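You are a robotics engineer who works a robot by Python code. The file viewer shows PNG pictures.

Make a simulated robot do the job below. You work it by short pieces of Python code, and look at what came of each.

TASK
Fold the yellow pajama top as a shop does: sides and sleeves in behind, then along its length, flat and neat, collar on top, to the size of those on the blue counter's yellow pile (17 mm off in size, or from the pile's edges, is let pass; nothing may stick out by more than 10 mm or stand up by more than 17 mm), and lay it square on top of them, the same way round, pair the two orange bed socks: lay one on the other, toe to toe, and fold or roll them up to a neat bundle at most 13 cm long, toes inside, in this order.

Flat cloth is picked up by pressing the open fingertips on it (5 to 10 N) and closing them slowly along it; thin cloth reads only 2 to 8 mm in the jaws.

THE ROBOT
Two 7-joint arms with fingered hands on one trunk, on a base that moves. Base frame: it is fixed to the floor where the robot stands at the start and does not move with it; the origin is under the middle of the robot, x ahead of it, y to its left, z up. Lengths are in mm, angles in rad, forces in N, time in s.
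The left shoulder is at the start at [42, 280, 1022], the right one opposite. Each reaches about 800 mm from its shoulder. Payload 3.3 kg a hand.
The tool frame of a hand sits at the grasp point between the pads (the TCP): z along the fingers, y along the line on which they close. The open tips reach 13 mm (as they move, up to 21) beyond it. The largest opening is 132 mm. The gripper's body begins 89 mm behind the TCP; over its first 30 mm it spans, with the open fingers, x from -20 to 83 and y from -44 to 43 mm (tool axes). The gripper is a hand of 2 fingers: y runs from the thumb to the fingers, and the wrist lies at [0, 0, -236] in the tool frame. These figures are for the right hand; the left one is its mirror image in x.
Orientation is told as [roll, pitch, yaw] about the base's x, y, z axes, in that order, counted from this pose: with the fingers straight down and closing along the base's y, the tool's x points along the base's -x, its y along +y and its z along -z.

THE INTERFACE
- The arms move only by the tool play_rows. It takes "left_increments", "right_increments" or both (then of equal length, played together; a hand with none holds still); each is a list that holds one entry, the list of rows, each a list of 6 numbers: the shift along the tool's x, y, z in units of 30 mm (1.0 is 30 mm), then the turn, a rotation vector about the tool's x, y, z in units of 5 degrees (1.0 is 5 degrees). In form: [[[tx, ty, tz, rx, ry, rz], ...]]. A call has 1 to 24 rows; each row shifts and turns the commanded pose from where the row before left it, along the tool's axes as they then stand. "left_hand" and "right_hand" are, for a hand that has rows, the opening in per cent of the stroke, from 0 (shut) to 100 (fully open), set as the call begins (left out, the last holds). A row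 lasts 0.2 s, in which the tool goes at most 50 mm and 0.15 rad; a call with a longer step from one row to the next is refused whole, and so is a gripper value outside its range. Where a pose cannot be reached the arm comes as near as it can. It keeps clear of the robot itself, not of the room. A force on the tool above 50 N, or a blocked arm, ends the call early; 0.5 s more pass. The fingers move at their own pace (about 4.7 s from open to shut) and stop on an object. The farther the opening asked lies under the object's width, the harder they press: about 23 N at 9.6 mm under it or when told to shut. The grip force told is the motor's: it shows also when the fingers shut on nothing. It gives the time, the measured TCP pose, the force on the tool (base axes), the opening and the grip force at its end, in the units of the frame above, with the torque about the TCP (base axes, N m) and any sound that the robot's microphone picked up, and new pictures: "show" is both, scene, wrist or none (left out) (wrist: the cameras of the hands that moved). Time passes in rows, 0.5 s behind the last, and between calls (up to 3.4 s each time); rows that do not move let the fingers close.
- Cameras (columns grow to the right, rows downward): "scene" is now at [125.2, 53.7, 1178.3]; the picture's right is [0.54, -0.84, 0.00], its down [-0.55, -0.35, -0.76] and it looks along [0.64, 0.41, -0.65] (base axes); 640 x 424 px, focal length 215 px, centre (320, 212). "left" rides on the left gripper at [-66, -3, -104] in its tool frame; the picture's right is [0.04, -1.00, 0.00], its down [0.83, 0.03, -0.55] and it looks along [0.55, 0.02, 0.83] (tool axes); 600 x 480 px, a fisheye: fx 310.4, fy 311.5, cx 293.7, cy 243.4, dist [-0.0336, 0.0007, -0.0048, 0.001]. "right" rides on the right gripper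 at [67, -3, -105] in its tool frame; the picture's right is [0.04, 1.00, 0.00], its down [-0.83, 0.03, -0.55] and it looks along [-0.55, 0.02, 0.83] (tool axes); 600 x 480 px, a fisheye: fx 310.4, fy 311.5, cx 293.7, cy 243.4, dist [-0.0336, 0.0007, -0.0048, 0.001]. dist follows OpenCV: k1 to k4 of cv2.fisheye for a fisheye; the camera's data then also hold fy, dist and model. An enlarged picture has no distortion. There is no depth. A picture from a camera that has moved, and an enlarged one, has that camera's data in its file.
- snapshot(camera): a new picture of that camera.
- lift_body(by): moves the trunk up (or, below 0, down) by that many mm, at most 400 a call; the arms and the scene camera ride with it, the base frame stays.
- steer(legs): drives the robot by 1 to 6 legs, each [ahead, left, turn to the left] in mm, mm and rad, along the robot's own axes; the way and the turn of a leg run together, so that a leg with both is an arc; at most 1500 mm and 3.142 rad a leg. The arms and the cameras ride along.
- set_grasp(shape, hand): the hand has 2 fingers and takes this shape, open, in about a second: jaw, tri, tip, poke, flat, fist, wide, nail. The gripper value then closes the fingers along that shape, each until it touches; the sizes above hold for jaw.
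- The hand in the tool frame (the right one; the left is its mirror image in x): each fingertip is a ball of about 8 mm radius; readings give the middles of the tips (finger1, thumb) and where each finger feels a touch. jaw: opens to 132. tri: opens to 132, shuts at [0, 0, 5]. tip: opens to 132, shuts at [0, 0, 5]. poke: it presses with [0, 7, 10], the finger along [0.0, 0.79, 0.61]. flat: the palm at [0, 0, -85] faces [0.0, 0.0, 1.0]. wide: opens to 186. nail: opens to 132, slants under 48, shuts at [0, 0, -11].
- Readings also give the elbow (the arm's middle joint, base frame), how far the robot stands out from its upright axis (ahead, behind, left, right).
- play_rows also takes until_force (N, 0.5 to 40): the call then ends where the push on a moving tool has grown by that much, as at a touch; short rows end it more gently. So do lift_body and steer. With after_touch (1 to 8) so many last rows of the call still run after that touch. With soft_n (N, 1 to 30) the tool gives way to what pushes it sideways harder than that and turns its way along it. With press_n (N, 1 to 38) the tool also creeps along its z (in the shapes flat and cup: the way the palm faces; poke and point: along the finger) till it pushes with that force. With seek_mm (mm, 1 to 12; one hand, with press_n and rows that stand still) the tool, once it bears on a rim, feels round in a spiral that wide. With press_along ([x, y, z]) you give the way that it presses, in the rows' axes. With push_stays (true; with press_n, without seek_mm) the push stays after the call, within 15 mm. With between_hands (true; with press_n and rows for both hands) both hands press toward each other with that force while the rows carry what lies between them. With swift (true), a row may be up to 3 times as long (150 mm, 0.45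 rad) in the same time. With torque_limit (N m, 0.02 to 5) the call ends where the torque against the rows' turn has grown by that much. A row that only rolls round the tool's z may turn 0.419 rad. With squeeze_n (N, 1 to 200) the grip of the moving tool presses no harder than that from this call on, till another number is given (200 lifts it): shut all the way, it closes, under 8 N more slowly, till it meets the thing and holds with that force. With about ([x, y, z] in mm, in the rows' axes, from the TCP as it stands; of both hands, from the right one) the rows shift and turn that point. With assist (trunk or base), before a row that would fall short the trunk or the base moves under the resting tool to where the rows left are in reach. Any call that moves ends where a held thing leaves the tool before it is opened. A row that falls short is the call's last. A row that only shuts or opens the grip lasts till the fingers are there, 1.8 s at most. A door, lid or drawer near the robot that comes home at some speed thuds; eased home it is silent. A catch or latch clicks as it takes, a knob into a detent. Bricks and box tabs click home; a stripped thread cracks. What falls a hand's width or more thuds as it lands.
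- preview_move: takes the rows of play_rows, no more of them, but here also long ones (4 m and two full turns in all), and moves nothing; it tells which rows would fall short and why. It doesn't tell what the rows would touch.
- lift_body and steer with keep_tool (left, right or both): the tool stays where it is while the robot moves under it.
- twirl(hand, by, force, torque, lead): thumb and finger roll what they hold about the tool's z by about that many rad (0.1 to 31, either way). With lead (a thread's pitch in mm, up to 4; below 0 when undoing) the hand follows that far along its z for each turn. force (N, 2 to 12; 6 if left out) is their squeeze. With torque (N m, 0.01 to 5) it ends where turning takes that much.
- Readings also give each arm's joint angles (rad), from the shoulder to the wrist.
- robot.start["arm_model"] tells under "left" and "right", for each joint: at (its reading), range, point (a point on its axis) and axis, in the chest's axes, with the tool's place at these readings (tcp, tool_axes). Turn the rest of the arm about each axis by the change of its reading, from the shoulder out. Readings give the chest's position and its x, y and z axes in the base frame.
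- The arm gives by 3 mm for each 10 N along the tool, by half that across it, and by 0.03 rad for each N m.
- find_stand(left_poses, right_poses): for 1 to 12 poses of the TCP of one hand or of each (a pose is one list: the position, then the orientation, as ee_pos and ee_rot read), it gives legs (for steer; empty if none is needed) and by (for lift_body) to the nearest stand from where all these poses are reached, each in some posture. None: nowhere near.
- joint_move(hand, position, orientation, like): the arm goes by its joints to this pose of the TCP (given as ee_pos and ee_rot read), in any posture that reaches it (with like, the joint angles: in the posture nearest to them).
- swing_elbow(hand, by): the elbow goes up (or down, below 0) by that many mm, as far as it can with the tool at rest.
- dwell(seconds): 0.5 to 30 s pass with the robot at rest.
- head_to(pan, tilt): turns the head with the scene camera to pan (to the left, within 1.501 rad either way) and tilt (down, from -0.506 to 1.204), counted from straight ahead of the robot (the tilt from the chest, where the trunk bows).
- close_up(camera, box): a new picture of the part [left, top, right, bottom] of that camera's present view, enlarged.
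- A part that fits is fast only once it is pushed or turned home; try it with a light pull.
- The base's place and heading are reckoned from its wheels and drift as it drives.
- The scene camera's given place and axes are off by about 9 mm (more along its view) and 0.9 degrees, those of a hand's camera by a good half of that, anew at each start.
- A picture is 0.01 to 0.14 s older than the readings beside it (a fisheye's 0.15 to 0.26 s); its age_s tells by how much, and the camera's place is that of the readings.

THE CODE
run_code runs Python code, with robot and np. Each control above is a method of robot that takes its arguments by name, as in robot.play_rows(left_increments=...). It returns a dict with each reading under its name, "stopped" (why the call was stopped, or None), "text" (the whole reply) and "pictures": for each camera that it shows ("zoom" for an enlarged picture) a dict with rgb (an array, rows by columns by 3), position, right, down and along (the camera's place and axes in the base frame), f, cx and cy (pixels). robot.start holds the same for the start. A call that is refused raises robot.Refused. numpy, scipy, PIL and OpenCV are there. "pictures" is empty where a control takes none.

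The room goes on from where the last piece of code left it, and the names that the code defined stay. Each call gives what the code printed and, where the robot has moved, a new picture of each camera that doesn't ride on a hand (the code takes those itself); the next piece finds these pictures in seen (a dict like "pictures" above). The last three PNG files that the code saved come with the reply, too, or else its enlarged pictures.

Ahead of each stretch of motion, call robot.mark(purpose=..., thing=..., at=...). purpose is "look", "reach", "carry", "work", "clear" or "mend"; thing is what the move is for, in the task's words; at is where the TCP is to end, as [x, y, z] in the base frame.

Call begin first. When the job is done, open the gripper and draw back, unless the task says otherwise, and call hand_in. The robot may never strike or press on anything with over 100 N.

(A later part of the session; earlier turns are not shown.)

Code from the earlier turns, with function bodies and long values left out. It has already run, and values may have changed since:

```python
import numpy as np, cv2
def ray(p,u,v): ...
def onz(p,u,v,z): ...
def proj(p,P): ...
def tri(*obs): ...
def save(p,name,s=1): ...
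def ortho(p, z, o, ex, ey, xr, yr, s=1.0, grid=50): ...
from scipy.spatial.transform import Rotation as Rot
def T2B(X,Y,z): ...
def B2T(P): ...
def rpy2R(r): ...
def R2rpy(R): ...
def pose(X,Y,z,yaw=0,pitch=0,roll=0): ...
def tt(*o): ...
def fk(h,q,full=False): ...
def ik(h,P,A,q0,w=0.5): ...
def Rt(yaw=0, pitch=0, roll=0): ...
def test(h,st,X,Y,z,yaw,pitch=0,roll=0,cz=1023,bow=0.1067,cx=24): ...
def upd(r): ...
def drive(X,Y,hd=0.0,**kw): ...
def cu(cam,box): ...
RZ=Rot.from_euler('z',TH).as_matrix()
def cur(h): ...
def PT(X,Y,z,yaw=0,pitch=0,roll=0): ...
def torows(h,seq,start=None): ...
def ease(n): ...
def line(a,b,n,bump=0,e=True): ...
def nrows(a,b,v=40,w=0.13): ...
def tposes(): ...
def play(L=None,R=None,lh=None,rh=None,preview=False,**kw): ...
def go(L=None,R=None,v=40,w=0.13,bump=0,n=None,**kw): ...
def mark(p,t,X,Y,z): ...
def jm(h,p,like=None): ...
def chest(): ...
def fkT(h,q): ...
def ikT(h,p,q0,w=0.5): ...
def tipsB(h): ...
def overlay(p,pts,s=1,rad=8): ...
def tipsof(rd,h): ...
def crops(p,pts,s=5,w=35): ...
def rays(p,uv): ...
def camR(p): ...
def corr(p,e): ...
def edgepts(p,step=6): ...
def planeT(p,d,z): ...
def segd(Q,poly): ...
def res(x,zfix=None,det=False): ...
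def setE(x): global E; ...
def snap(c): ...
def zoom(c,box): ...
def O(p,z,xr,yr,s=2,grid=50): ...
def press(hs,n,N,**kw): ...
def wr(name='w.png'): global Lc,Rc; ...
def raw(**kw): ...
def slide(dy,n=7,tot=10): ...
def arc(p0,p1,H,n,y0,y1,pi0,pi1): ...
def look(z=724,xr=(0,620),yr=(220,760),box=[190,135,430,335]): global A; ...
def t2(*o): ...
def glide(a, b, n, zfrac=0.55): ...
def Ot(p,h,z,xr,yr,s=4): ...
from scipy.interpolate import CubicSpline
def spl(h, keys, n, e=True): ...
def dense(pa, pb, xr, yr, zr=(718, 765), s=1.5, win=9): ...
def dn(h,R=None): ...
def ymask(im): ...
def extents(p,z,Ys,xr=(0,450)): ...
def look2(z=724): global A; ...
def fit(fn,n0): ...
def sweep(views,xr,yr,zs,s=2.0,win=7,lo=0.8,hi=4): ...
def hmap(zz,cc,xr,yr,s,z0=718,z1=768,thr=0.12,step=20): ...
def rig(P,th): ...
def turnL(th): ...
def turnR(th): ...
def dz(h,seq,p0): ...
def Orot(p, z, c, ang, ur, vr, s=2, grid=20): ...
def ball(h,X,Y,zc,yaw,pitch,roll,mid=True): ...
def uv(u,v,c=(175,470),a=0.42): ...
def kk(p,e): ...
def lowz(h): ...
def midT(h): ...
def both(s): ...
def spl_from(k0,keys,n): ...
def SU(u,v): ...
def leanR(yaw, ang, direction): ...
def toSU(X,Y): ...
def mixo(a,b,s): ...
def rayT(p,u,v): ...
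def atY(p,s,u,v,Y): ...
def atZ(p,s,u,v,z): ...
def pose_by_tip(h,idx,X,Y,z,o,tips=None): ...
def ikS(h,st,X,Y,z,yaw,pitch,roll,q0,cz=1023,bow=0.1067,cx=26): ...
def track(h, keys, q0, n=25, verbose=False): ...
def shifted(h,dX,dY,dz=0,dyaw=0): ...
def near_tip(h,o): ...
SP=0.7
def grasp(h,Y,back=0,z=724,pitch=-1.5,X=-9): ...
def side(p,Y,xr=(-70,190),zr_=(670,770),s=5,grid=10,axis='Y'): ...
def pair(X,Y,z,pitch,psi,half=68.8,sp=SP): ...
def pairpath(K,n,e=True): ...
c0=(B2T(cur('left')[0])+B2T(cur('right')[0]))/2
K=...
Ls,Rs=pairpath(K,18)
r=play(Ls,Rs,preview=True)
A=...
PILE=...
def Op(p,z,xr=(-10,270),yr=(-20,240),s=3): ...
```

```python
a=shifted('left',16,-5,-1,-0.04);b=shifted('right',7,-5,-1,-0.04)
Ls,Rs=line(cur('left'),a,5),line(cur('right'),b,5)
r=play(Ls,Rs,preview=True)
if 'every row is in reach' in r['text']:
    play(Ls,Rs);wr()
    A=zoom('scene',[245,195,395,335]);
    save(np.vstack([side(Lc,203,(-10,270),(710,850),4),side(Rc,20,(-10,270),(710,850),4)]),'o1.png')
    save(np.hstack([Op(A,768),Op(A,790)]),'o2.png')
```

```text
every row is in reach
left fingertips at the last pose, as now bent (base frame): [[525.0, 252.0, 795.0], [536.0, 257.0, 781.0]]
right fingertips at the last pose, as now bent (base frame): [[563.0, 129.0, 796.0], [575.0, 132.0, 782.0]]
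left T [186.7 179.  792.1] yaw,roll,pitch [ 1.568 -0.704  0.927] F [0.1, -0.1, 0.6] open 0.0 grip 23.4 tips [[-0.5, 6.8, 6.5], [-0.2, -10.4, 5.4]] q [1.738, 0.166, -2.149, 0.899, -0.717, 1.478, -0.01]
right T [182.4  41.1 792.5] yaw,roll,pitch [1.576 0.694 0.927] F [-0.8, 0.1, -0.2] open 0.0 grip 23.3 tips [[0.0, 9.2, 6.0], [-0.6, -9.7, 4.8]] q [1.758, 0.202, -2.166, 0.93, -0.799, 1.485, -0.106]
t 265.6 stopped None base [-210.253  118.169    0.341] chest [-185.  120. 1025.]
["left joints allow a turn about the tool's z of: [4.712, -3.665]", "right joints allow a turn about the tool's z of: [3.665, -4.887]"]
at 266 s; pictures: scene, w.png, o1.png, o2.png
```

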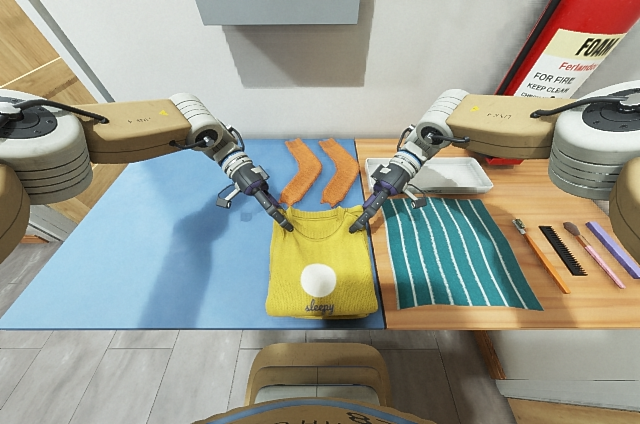

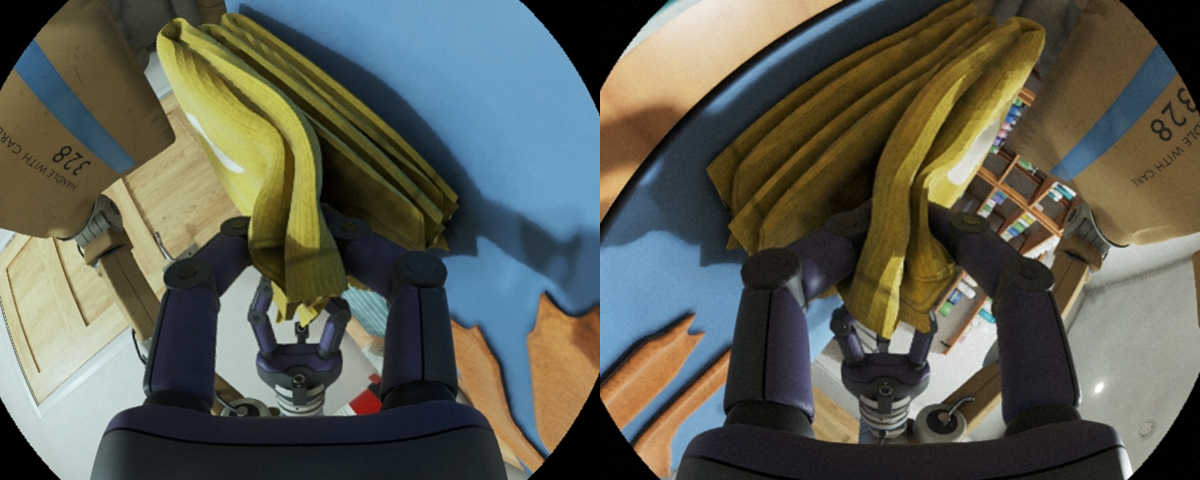

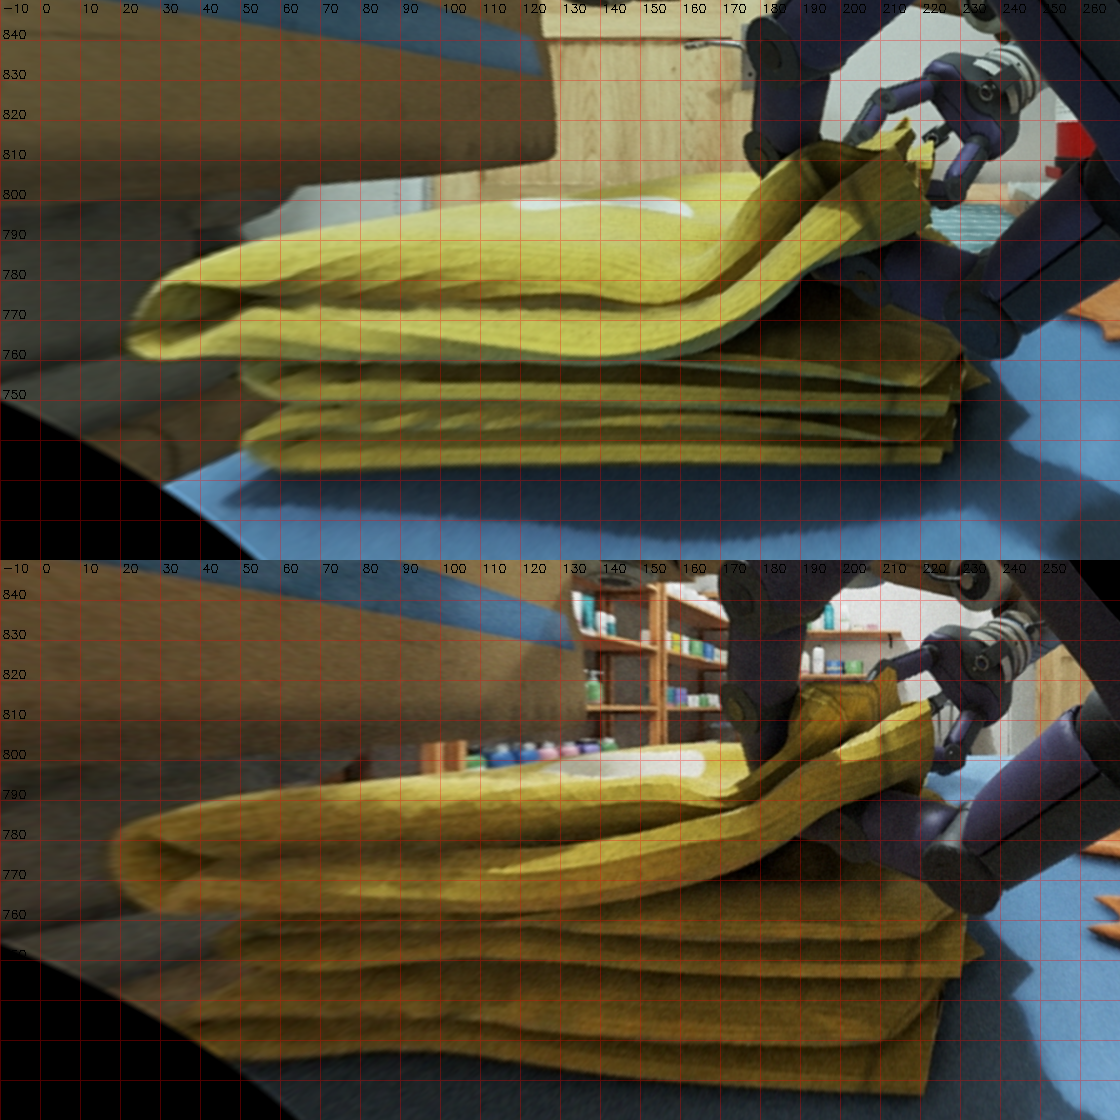

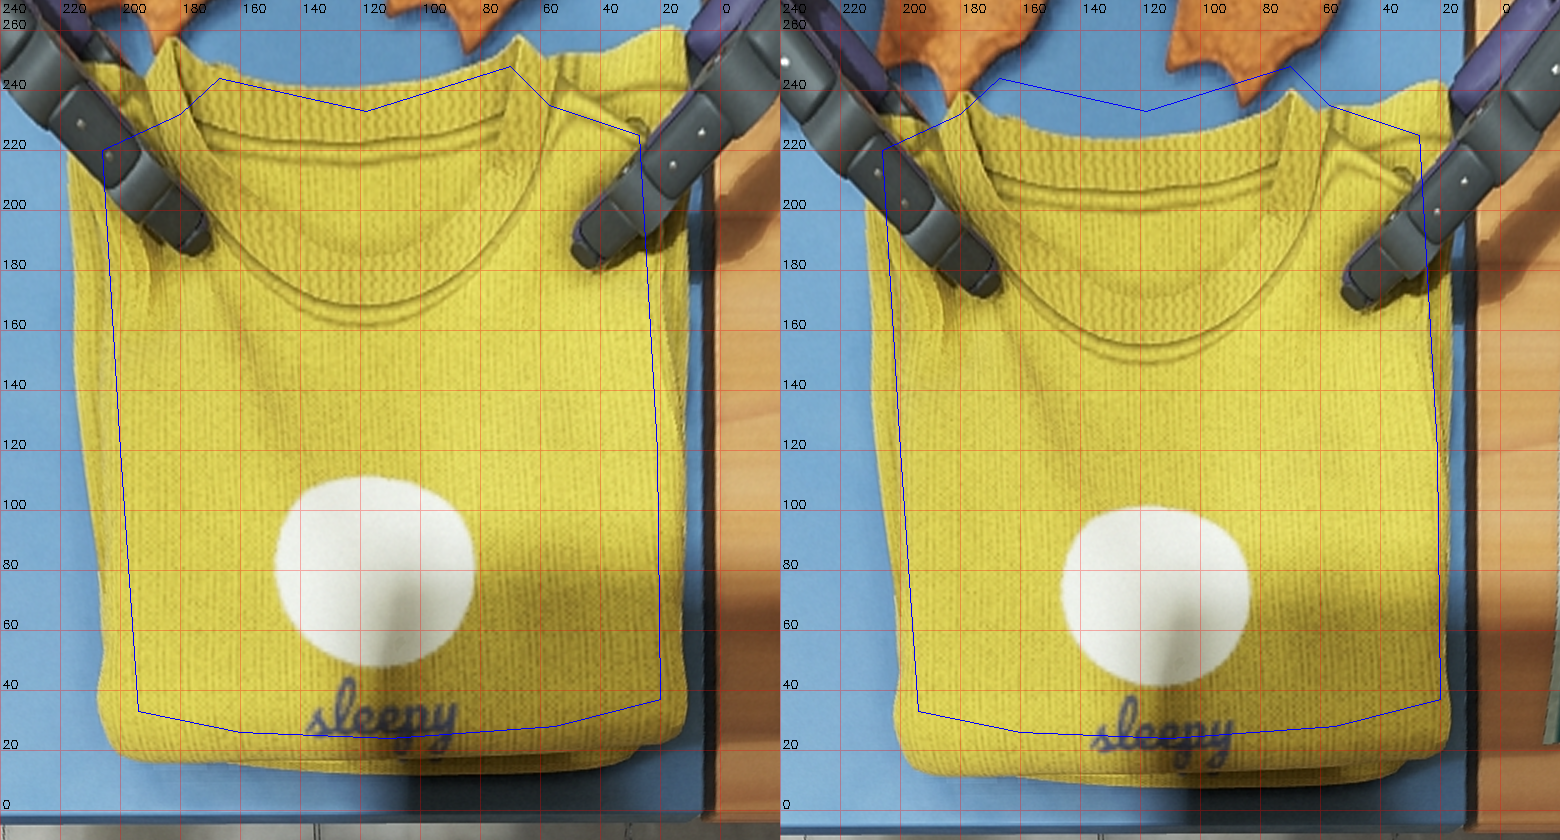

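```python
mark('clear','folded yellow pajama top',232,225,805)
cl,cr=B2T(cur('left')[0]),B2T(cur('right')[0])
play(line(cur('left'),shifted('left',0,0,4),3),line(cur('right'),shifted('right',0,0,4),3),lh=17,rh=17)
kL=[(cl[0]+24,cl[1]+16,798,1.571,0.88,-SP),(cl[0]+42,cl[1]+42,802,1.571,0.75,-0.75),(cl[0]+35,cl[1]+75,812,1.571,0.55,-0.8)]
kR=[(cr[0]+27,cr[1]-16,798,1.571,0.88,SP),(cr[0]+47,cr[1]-42,802,1.571,0.75,0.75),(cr[0]+40,cr[1]-75,812,1.571,0.55,0.8)]
Ls,Rs=fit(lambda n:(spl('left',kL,n),spl('right',kR,n)),10)
r=play(Ls,Rs,preview=True)
wr()
```

```text
left T [186.5 178.8 796.1] yaw,roll,pitch [ 1.567 -0.704  0.929] F [0.1, -0.2, 0.8] open 23.1 grip 0.2 tips [[-0.3, 20.0, 5.2], [0.4, -19.9, 5.5]] q [1.747, 0.169, -2.142, 0.908, -0.723, 1.477, -0.007]
right T [182.4  41.  796.2] yaw,roll,pitch [1.574 0.696 0.926] F [-0.6, -0.4, -0.3] open 24.6 grip 0.1 tips [[-0.1, 19.2, 4.6], [-0.1, -21.2, 4.8]] q [1.766, 0.206, -2.162, 0.937, -0.806, 1.485, -0.105]
t 266.7 stopped None base [-210.253  118.169    0.341] chest [-185.  120. 1025.]
["left joints allow a turn about the tool's z of: [4.712, -3.665]", "right joints allow a turn about the tool's z of: [3.665, -4.887]"]
every row is in reach
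left fingertips at the last pose, as now bent (base frame): [[523.0, 331.0, 819.0], [555.0, 343.0, 799.0]]
right fingertips at the last pose, as now bent (base frame): [[617.0, 68.0, 820.0], [650.0, 79.0, 798.0]]
at 267 s; pictures: scene, w.png
```

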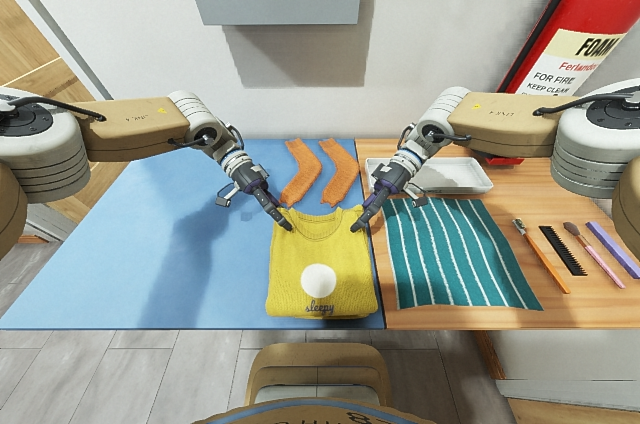

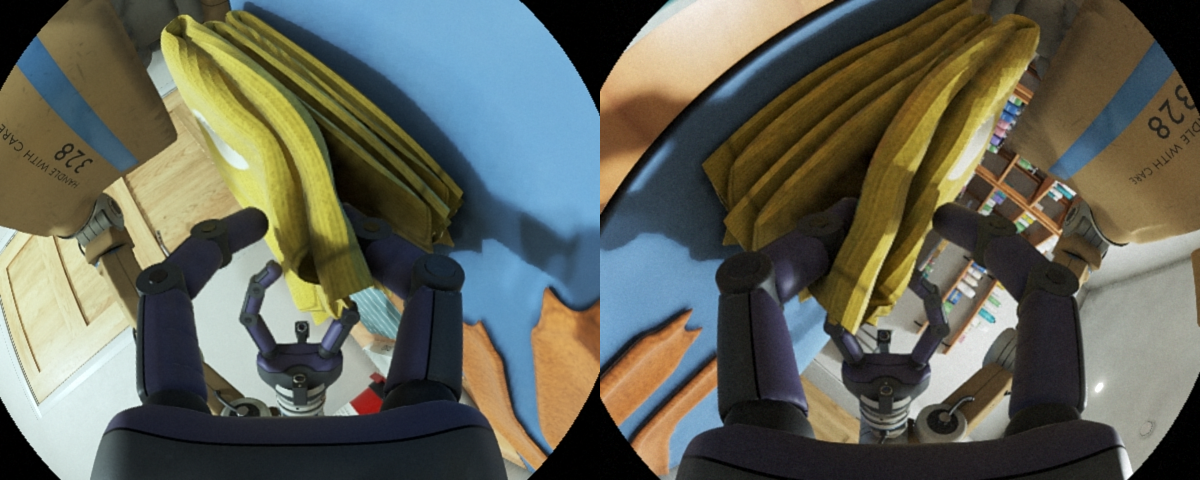

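```python
kL=[(cl[0]+8,cl[1]+25,795,1.571,0.9,-SP),(cl[0]+12,cl[1]+55,795,1.571,0.8,-0.75),(cl[0]+2,cl[1]+78,802,1.571,0.6,-0.8)]
kR=[(cr[0]+8,cr[1]-25,795,1.571,0.9,SP),(cr[0]+12,cr[1]-55,795,1.571,0.8,0.75),(cr[0]+6,cr[1]-78,802,1.571,0.6,0.8)]
Ls,Rs=fit(lambda n:(spl('left',kL,n),spl('right',kR,n)),9)
r=play(Ls,Rs,preview=True)
if 'every row is in reach' in r['text']:
    play(Ls,Rs);wr()
    A=zoom('scene',[245,195,395,335]);
    save(np.vstack([side(Lc,208,(-10,270),(710,830),4),side(Rc,14,(-10,270),(710,830),4)]),'o1.png')
    save(np.hstack([Op(A,765),Op(A,778)]),'o2.png')
```

```text
every row is in reach
left fingertips at the last pose, as now bent (base frame): [[491.0, 324.0, 811.0], [522.0, 335.0, 788.0]]
right fingertips at the last pose, as now bent (base frame): [[586.0, 53.0, 810.0], [618.0, 65.0, 787.0]]
left T [187.6 257.1 802.6] yaw,roll,pitch [ 1.572 -0.803  0.597] F [0.0, 0.0, 0.6] open 22.5 grip 0.2 tips [[0.0, 19.6, 4.5], [0.4, -19.9, 5.5]] q [1.859, 0.613, -2.033, 1.4, -0.717, 1.087, -0.171]
right T [188.3 -36.4 802.4] yaw,roll,pitch [1.566 0.799 0.599] F [-0.4, -0.2, -0.3] open 22.8 grip 0.1 tips [[0.7, 18.9, 4.7], [-0.2, -20.0, 4.7]] q [1.862, 0.635, -2.037, 1.372, -0.798, 1.117, -0.257]
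t 269.1 stopped None base [-210.253  118.169    0.341] chest [-185.  120. 1025.]
["left joints allow a turn about the tool's z of: [3.316, -3.665]", "right joints allow a turn about the tool's z of: [3.665, -3.316]"]
at 269 s; pictures: scene, w.png, o1.png, o2.png
```

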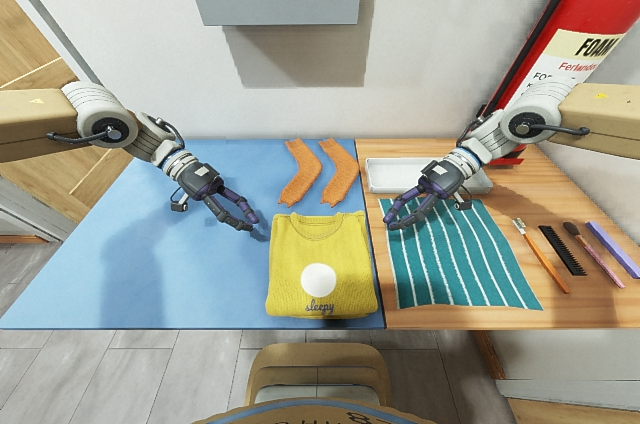

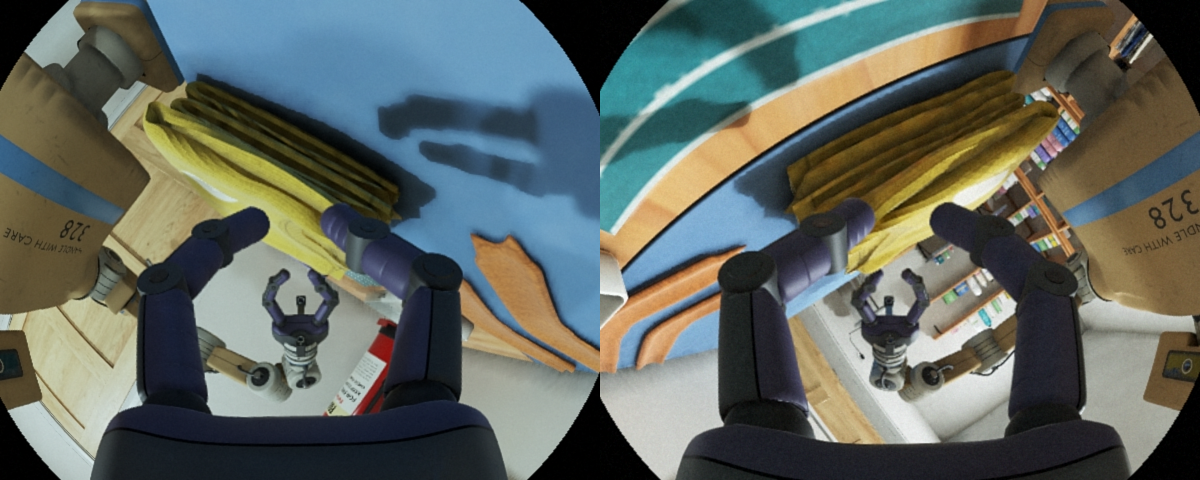

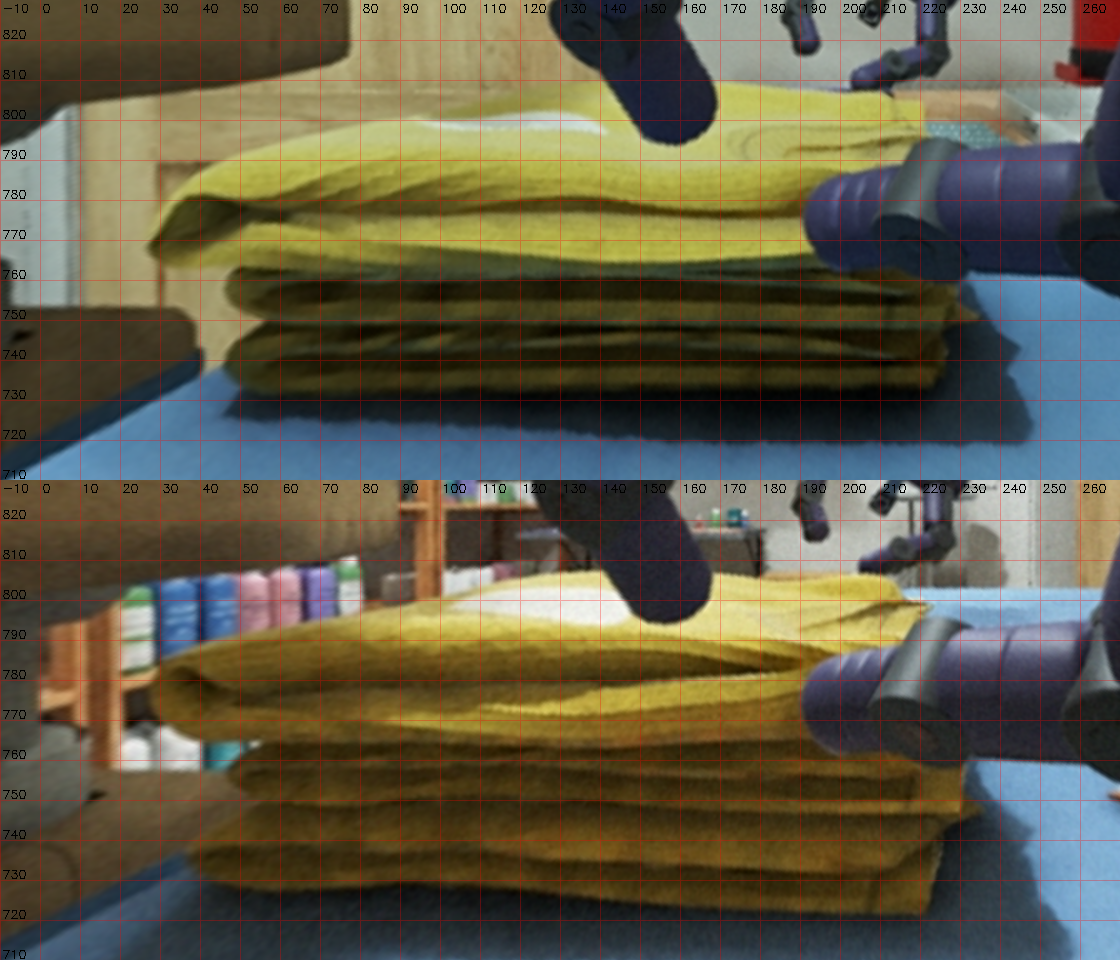

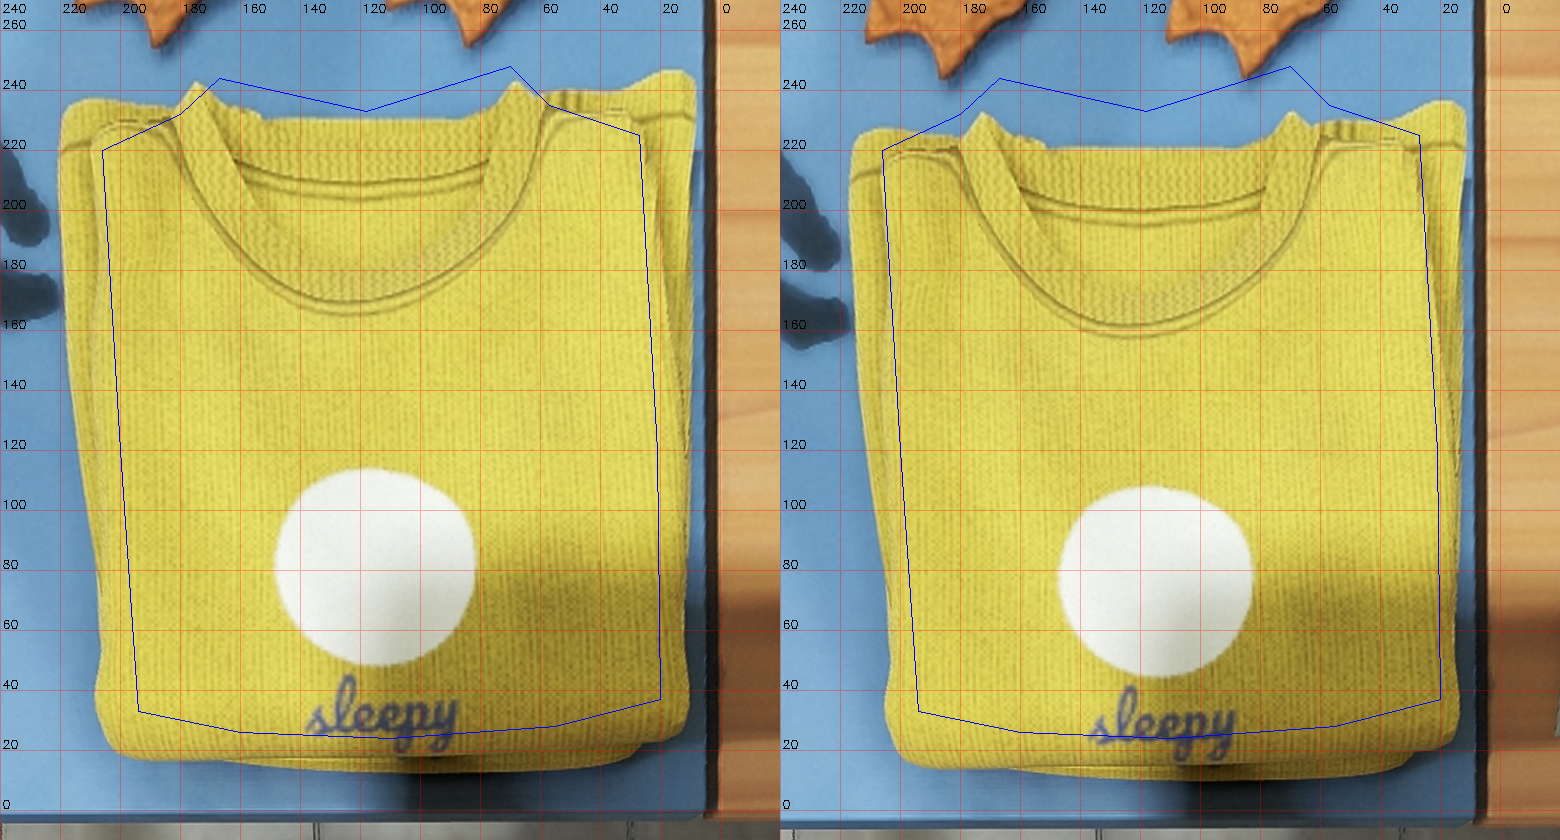

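```python
A=zoom('scene',[262,200,378,262]);save(A,'z2.png',2.2)
zl=zoom('left',[140,70,420,300]);zr=zoom('right',[190,70,470,300])
save(np.hstack([cv2.resize(zl['rgb'],(780,780)),cv2.resize(zr['rgb'],(780,780))]),'z.png')
print(B2T(zl['position']),B2T(zr['position']))
```

```text
[208.08899681 389.88594595 825.63536587] [ 211.27674726 -158.06387274  823.84171013]
at 269 s; pictures: z2.png, z.png
```

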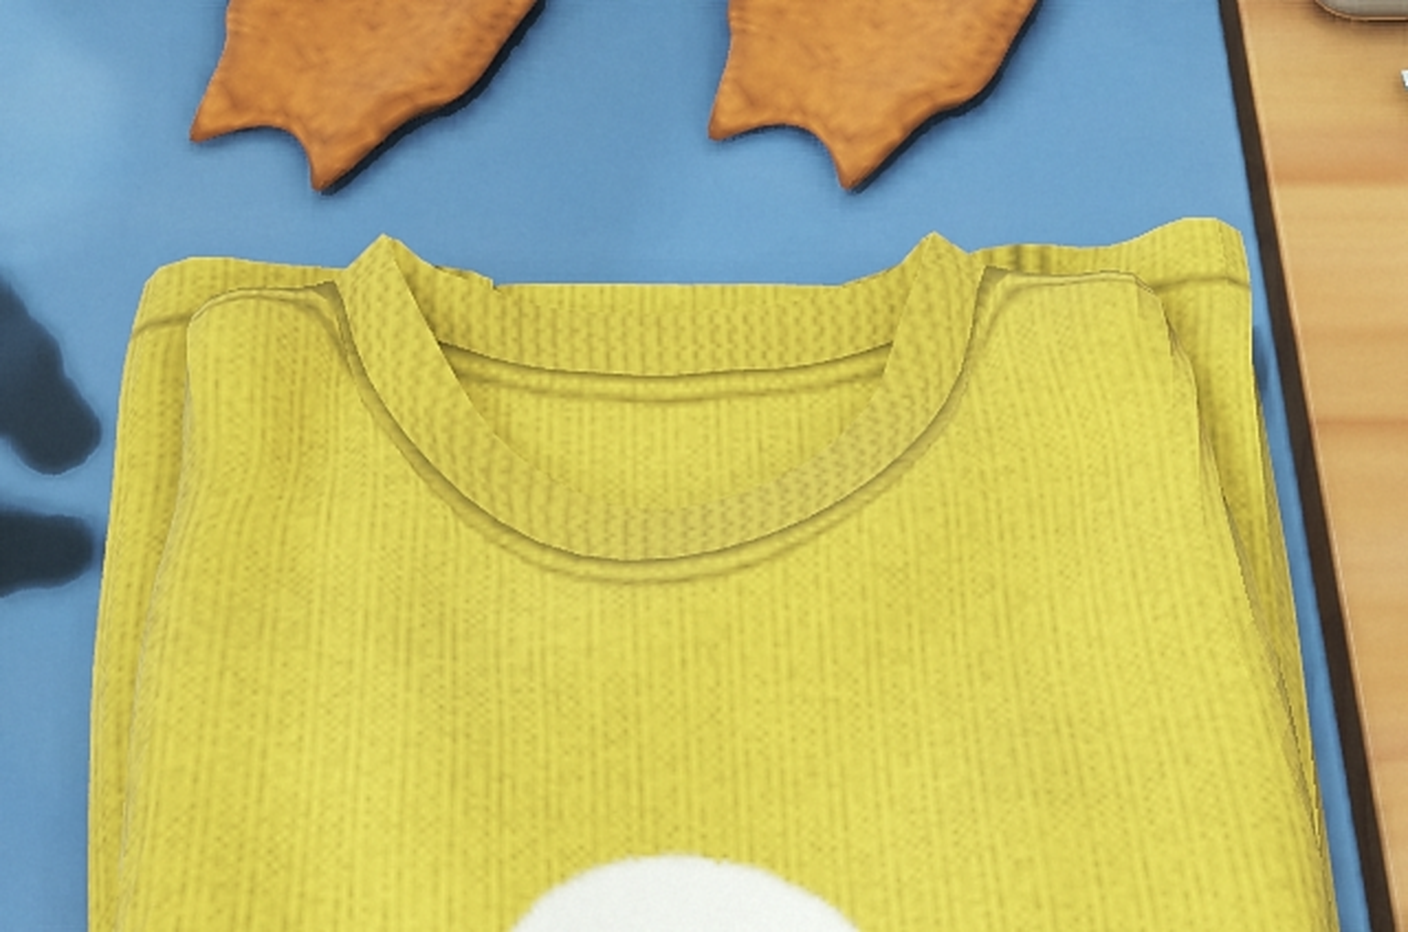

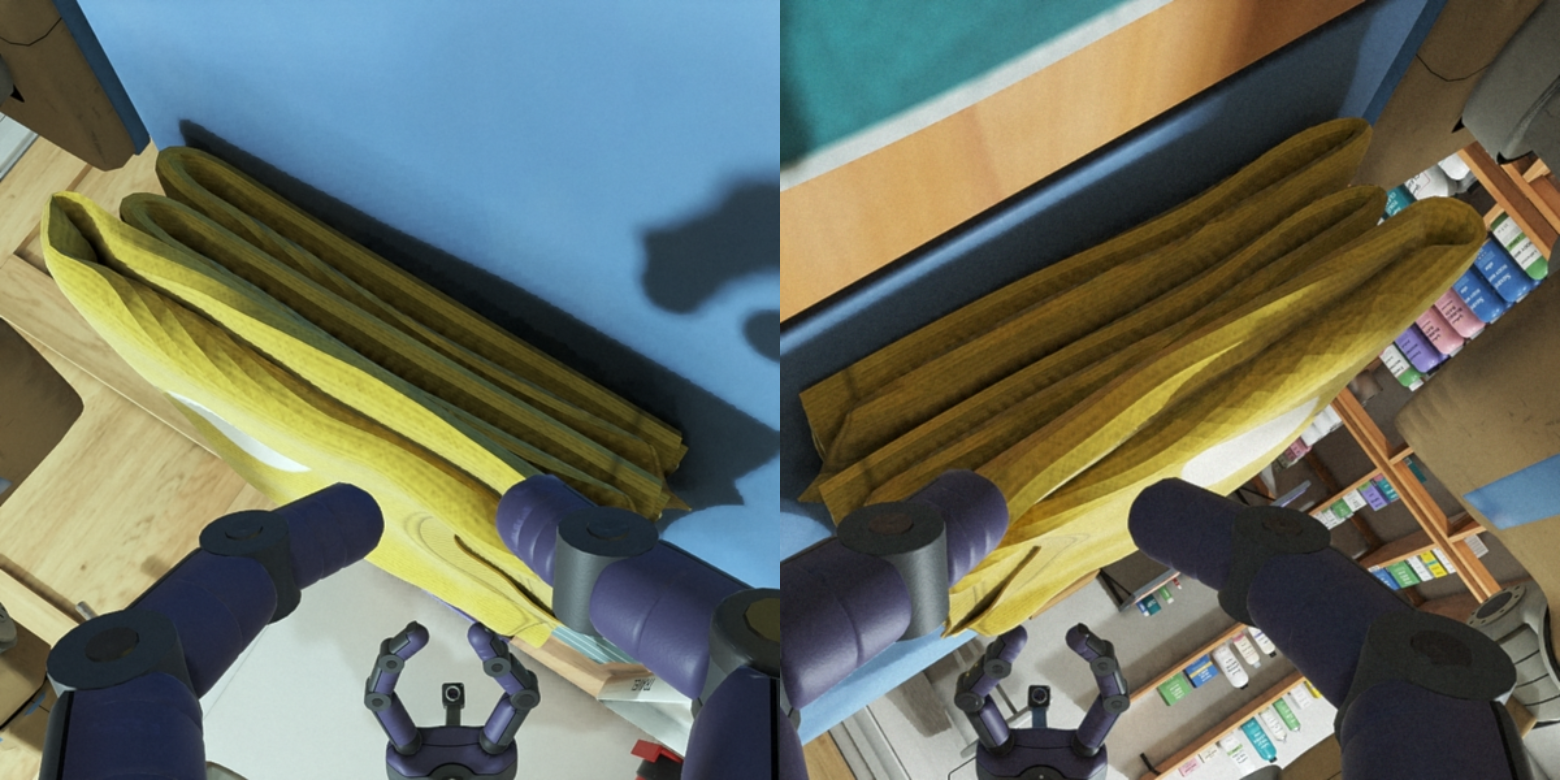

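```python
LN=1.05
tp60=[[0,38,5.3],[0,-38,5.3]]
def by_mid(X,Y,z,o,tz=5.3):
    R=RZ@Rt(*o);return T2B(X,Y,z)-R@np.array([0,0,tz]),R
oTL=(1.571,0,-LN);oTR=(1.571,0,LN)
a=by_mid(176,238,778,oTL);b=by_mid(180,-11,779,oTR)
Ls,Rs=fit(lambda n:(line(cur('left'),a,n),line(cur('right'),b,n)),7);print(len(Ls))
a2=by_mid(176,190,776,oTL);b2=by_mid(180,38,777,oTR)
r=play(Ls+line(a,a2,4),Rs+line(b,b2,4),preview=True)
if 'every row is in reach' in r['text']:
    mark('work','folded yellow pajama top: tuck in its sides',*B2T(a2[0]))
    play(Ls,Rs,lh=45,rh=45);wr()
    print([B2T(t).round(1) for h in('left','right') for t in tipsB(h)])
    save(np.vstack([side(Lc,218,(-10,270),(730,820),5),side(Rc,10,(-10,270),(730,820),5)]),'o1.png')
    print(B2T(Lc['position']),B2T(Rc['position']))
```

```text
7
every row is in reach
left fingertips at the last pose, as now bent (base frame): [[501.0, 260.0, 776.0], [537.0, 273.0, 776.0]]
right fingertips at the last pose, as now bent (base frame): [[554.0, 117.0, 777.0], [591.0, 130.0, 777.0]]
left T [176.6 243.2 780.3] yaw,roll,pitch [ 1.578e+00 -1.044e+00 -1.000e-03] F [-0.1, 0.3, 0.4] open 59.4 grip 0.1 tips [[0.2, 38.3, 4.3], [0.5, -38.1, 5.2]] q [1.672, 0.986, -1.92, 1.913, -0.358, 0.489, -0.478]
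right T [179.7 -15.1 780.5] yaw,roll,pitch [ 1.568  1.049 -0.008] F [-0.2, -0.5, 0.0] open 59.1 grip 0.1 tips [[1.1, 37.6, 4.9], [-0.1, -38.2, 4.5]] q [1.641, 1.019, -1.873, 1.895, -0.396, 0.518, -0.52]
t 271.5 stopped None base [-210.348  118.202    0.341] chest [-186.  120. 1025.]
["left joints allow a turn about the tool's z of: [2.618, -3.491]", "right joints allow a turn about the tool's z of: [3.665, -2.618]"]
[array([138.3, 239.2, 778.5]), array([214.7, 238.6, 777.9]), array([142.1, -11.3, 776.9]), array([217.9, -11.2, 778.6])]
[179.99659093 379.42459366 778.1669769 ] [ 186.92611916 -140.59094219  780.1408155 ]
at 271 s; pictures: scene, w.png, o1.png
```

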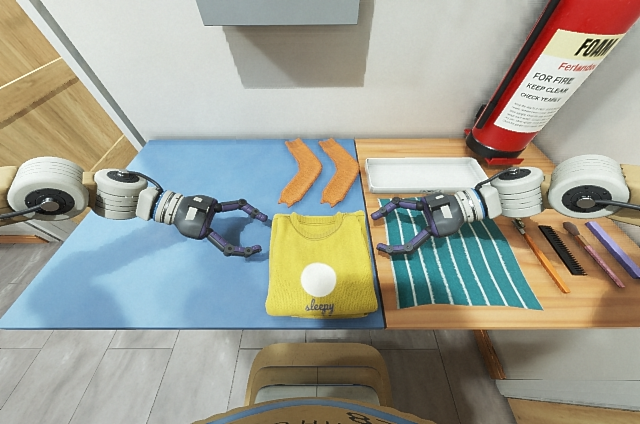

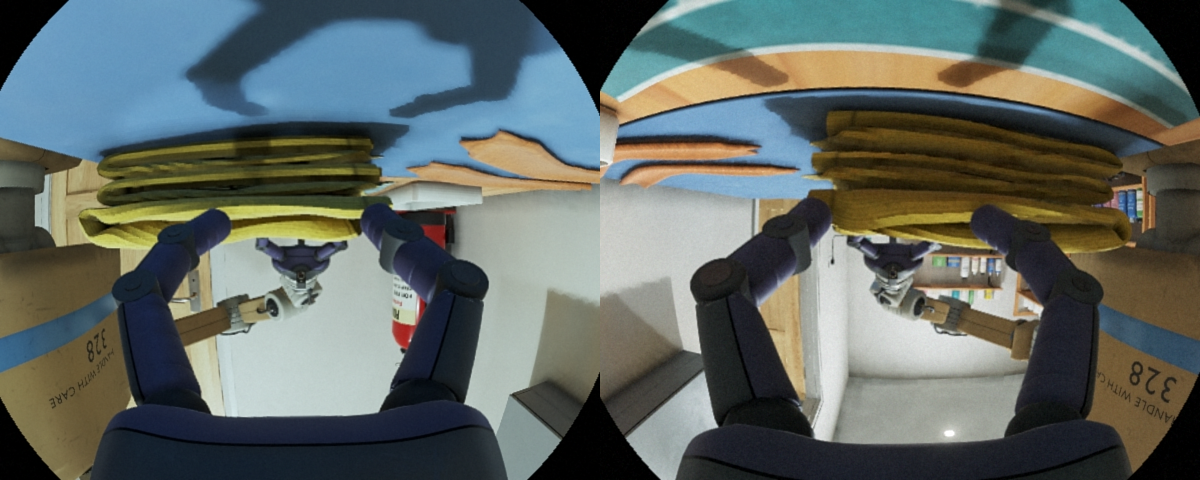

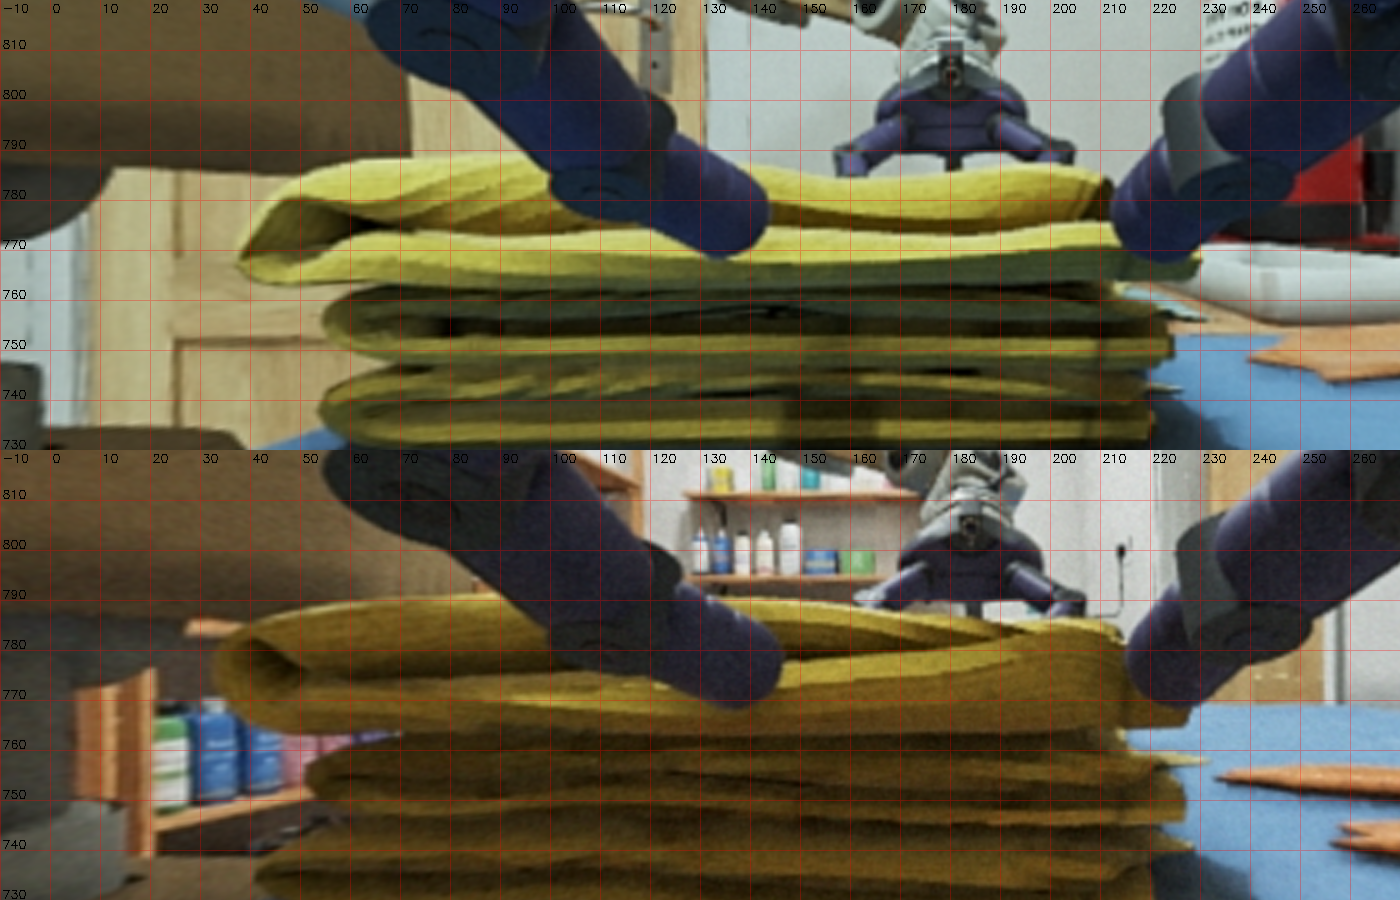

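```python
a1=by_mid(181,226,777,oTL);b1=by_mid(182,2,778,oTR)
a2=by_mid(181,203,777,oTL);b2=by_mid(182,25,778,oTR)
play(line(cur('left'),a1,2,e=False)+line(a1,a2,5,e=False),line(cur('right'),b1,2,e=False)+line(b1,b2,5,e=False));wr()
print([B2T(t).round(1) for h in('left','right') for t in tipsB(h)])
save(np.vstack([side(Lc,212,(-10,270),(730,820),5),side(Rc,16,(-10,270),(730,820),5)]),'o1.png')
A=zoom('scene',[245,195,395,335]);save(Op(A,770),'o2.png')
```

```text
left T [180.5 207.5 779.4] yaw,roll,pitch [ 1.577 -1.052 -0.006] F [-0.5, 0.7, 0.7] open 59.4 grip 0.1 tips [[0.2, 38.3, 4.3], [0.5, -38.1, 5.2]] q [1.634, 0.894, -1.885, 1.909, -0.33, 0.407, -0.436]
right T [182.   20.2 781.5] yaw,roll,pitch [1.569 1.058 0.003] F [-0.3, -0.9, 0.3] open 59.1 grip 0.0 tips [[1.1, 37.6, 4.9], [-0.1, -38.2, 4.5]] q [1.607, 0.93, -1.838, 1.897, -0.374, 0.447, -0.461]
t 273.3 stopped None base [-210.253  118.169    0.341] chest [-186.  120. 1025.]
["left joints allow a turn about the tool's z of: [2.618, -3.491]", "right joints allow a turn about the tool's z of: [3.665, -2.618]"]
[array([142.2, 203.6, 777.4]), array([218.6, 202.8, 777.3]), array([144.4,  23.9, 778.3]), array([220.2,  24.1, 779.2])]
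at 273 s; pictures: scene, w.png, o1.png, o2.png
```

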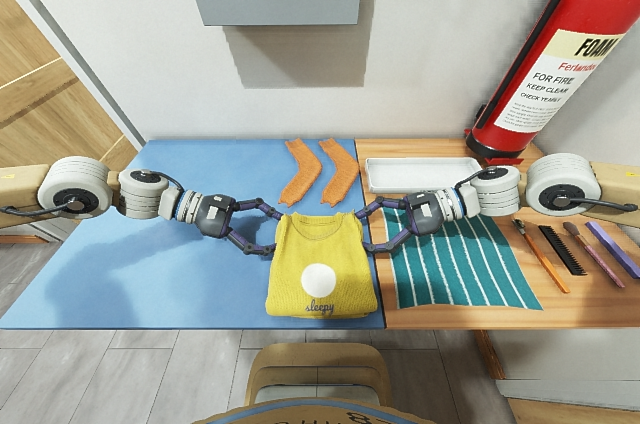

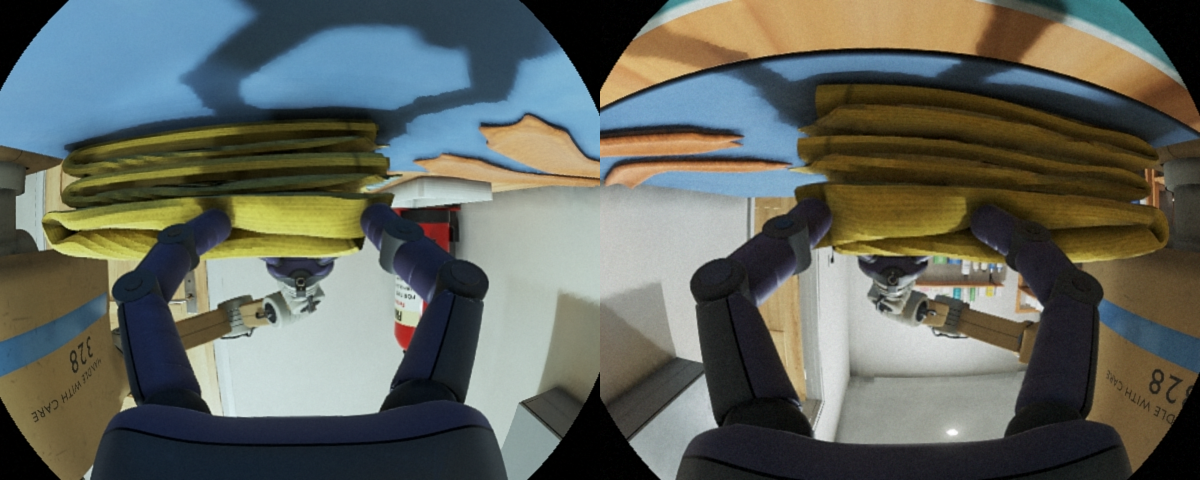

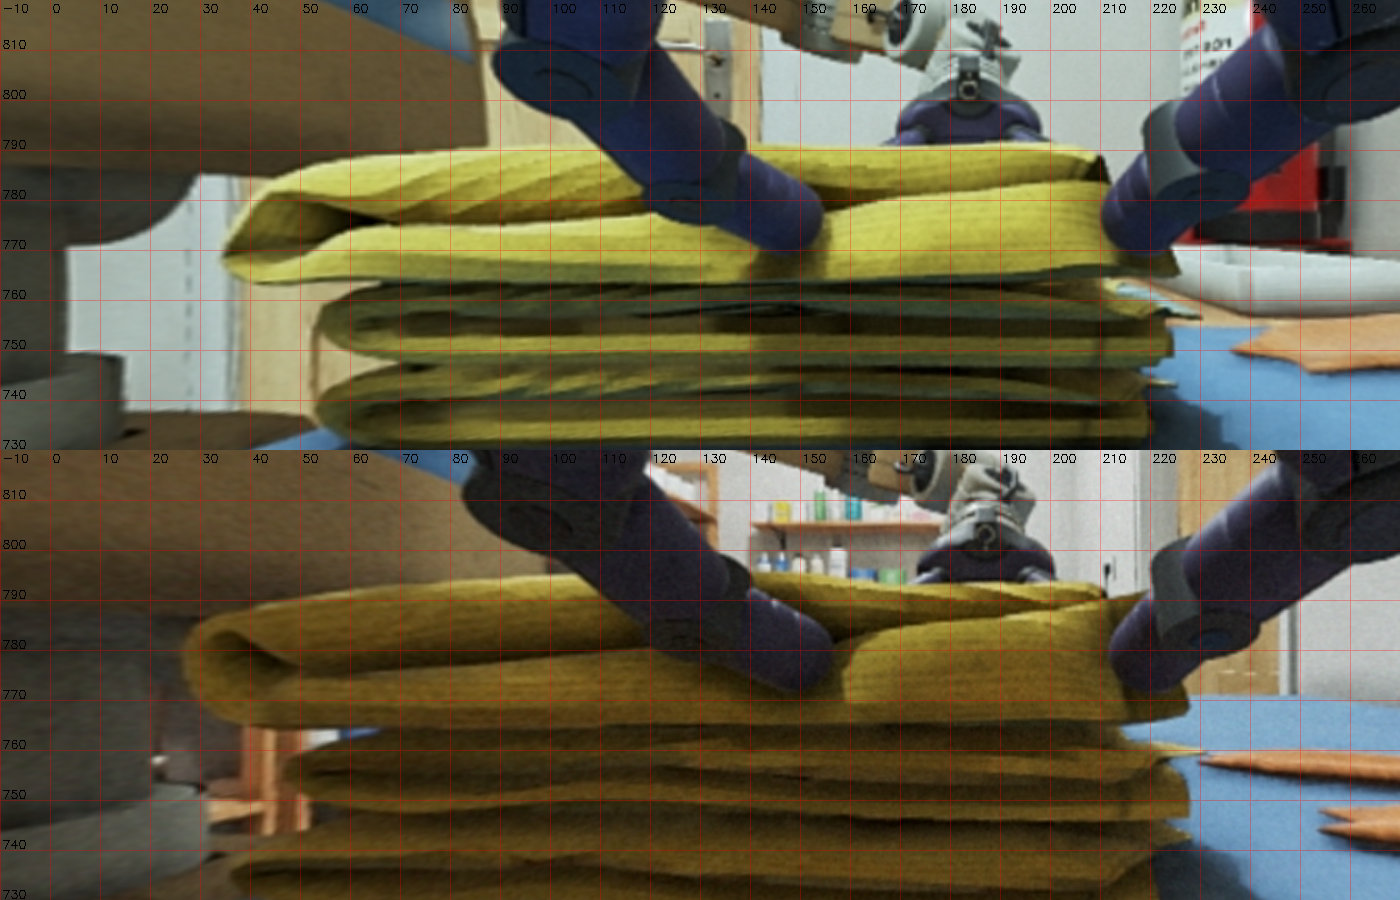

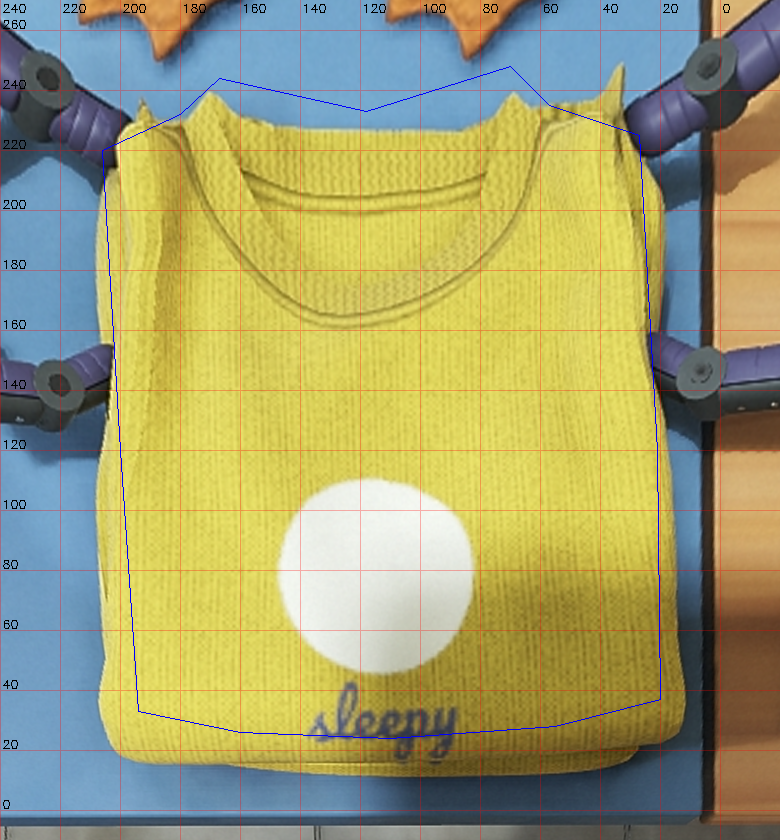

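```python
a3=by_mid(181,191,783,oTL);b3=by_mid(182,36,785,oTR)
play(line(cur('left'),a3,4,e=False),line(cur('right'),b3,4,e=False));wr()
print([B2T(t).round(1) for h in('left','right') for t in tipsB(h)])
save(np.vstack([side(Lc,200,(-10,270),(730,820),5),side(Rc,26,(-10,270),(730,820),5)]),'o1.png')
A=zoom('scene',[245,195,395,335]);save(Op(A,775),'o2.png')
```

```text
left T [180.5 195.8 785.8] yaw,roll,pitch [ 1.559 -1.052  0.01 ] F [-0.5, 0.7, 0.3] open 59.4 grip 0.0 tips [[0.2, 38.3, 4.3], [0.5, -38.1, 5.2]] q [1.641, 0.864, -1.869, 1.911, -0.337, 0.394, -0.41]
right T [182.   31.6 786.8] yaw,roll,pitch [ 1.569  1.049 -0.004] F [-0.5, -0.5, 0.3] open 59.1 grip 0.0 tips [[1.1, 37.6, 4.9], [-0.1, -38.2, 4.5]] q [1.618, 0.906, -1.824, 1.916, -0.382, 0.408, -0.435]
t 274.5 stopped None base [-210.253  118.169    0.341] chest [-186.  120. 1025.]
["left joints allow a turn about the tool's z of: [2.793, -3.491]", "right joints allow a turn about the tool's z of: [3.491, -2.793]"]
[array([142.2, 192.2, 783.8]), array([218.6, 190.8, 783.7]), array([144.4,  35.3, 783.3]), array([220.2,  35.5, 784.7])]
at 276 s; pictures: scene, w.png, o1.png, o2.png
```

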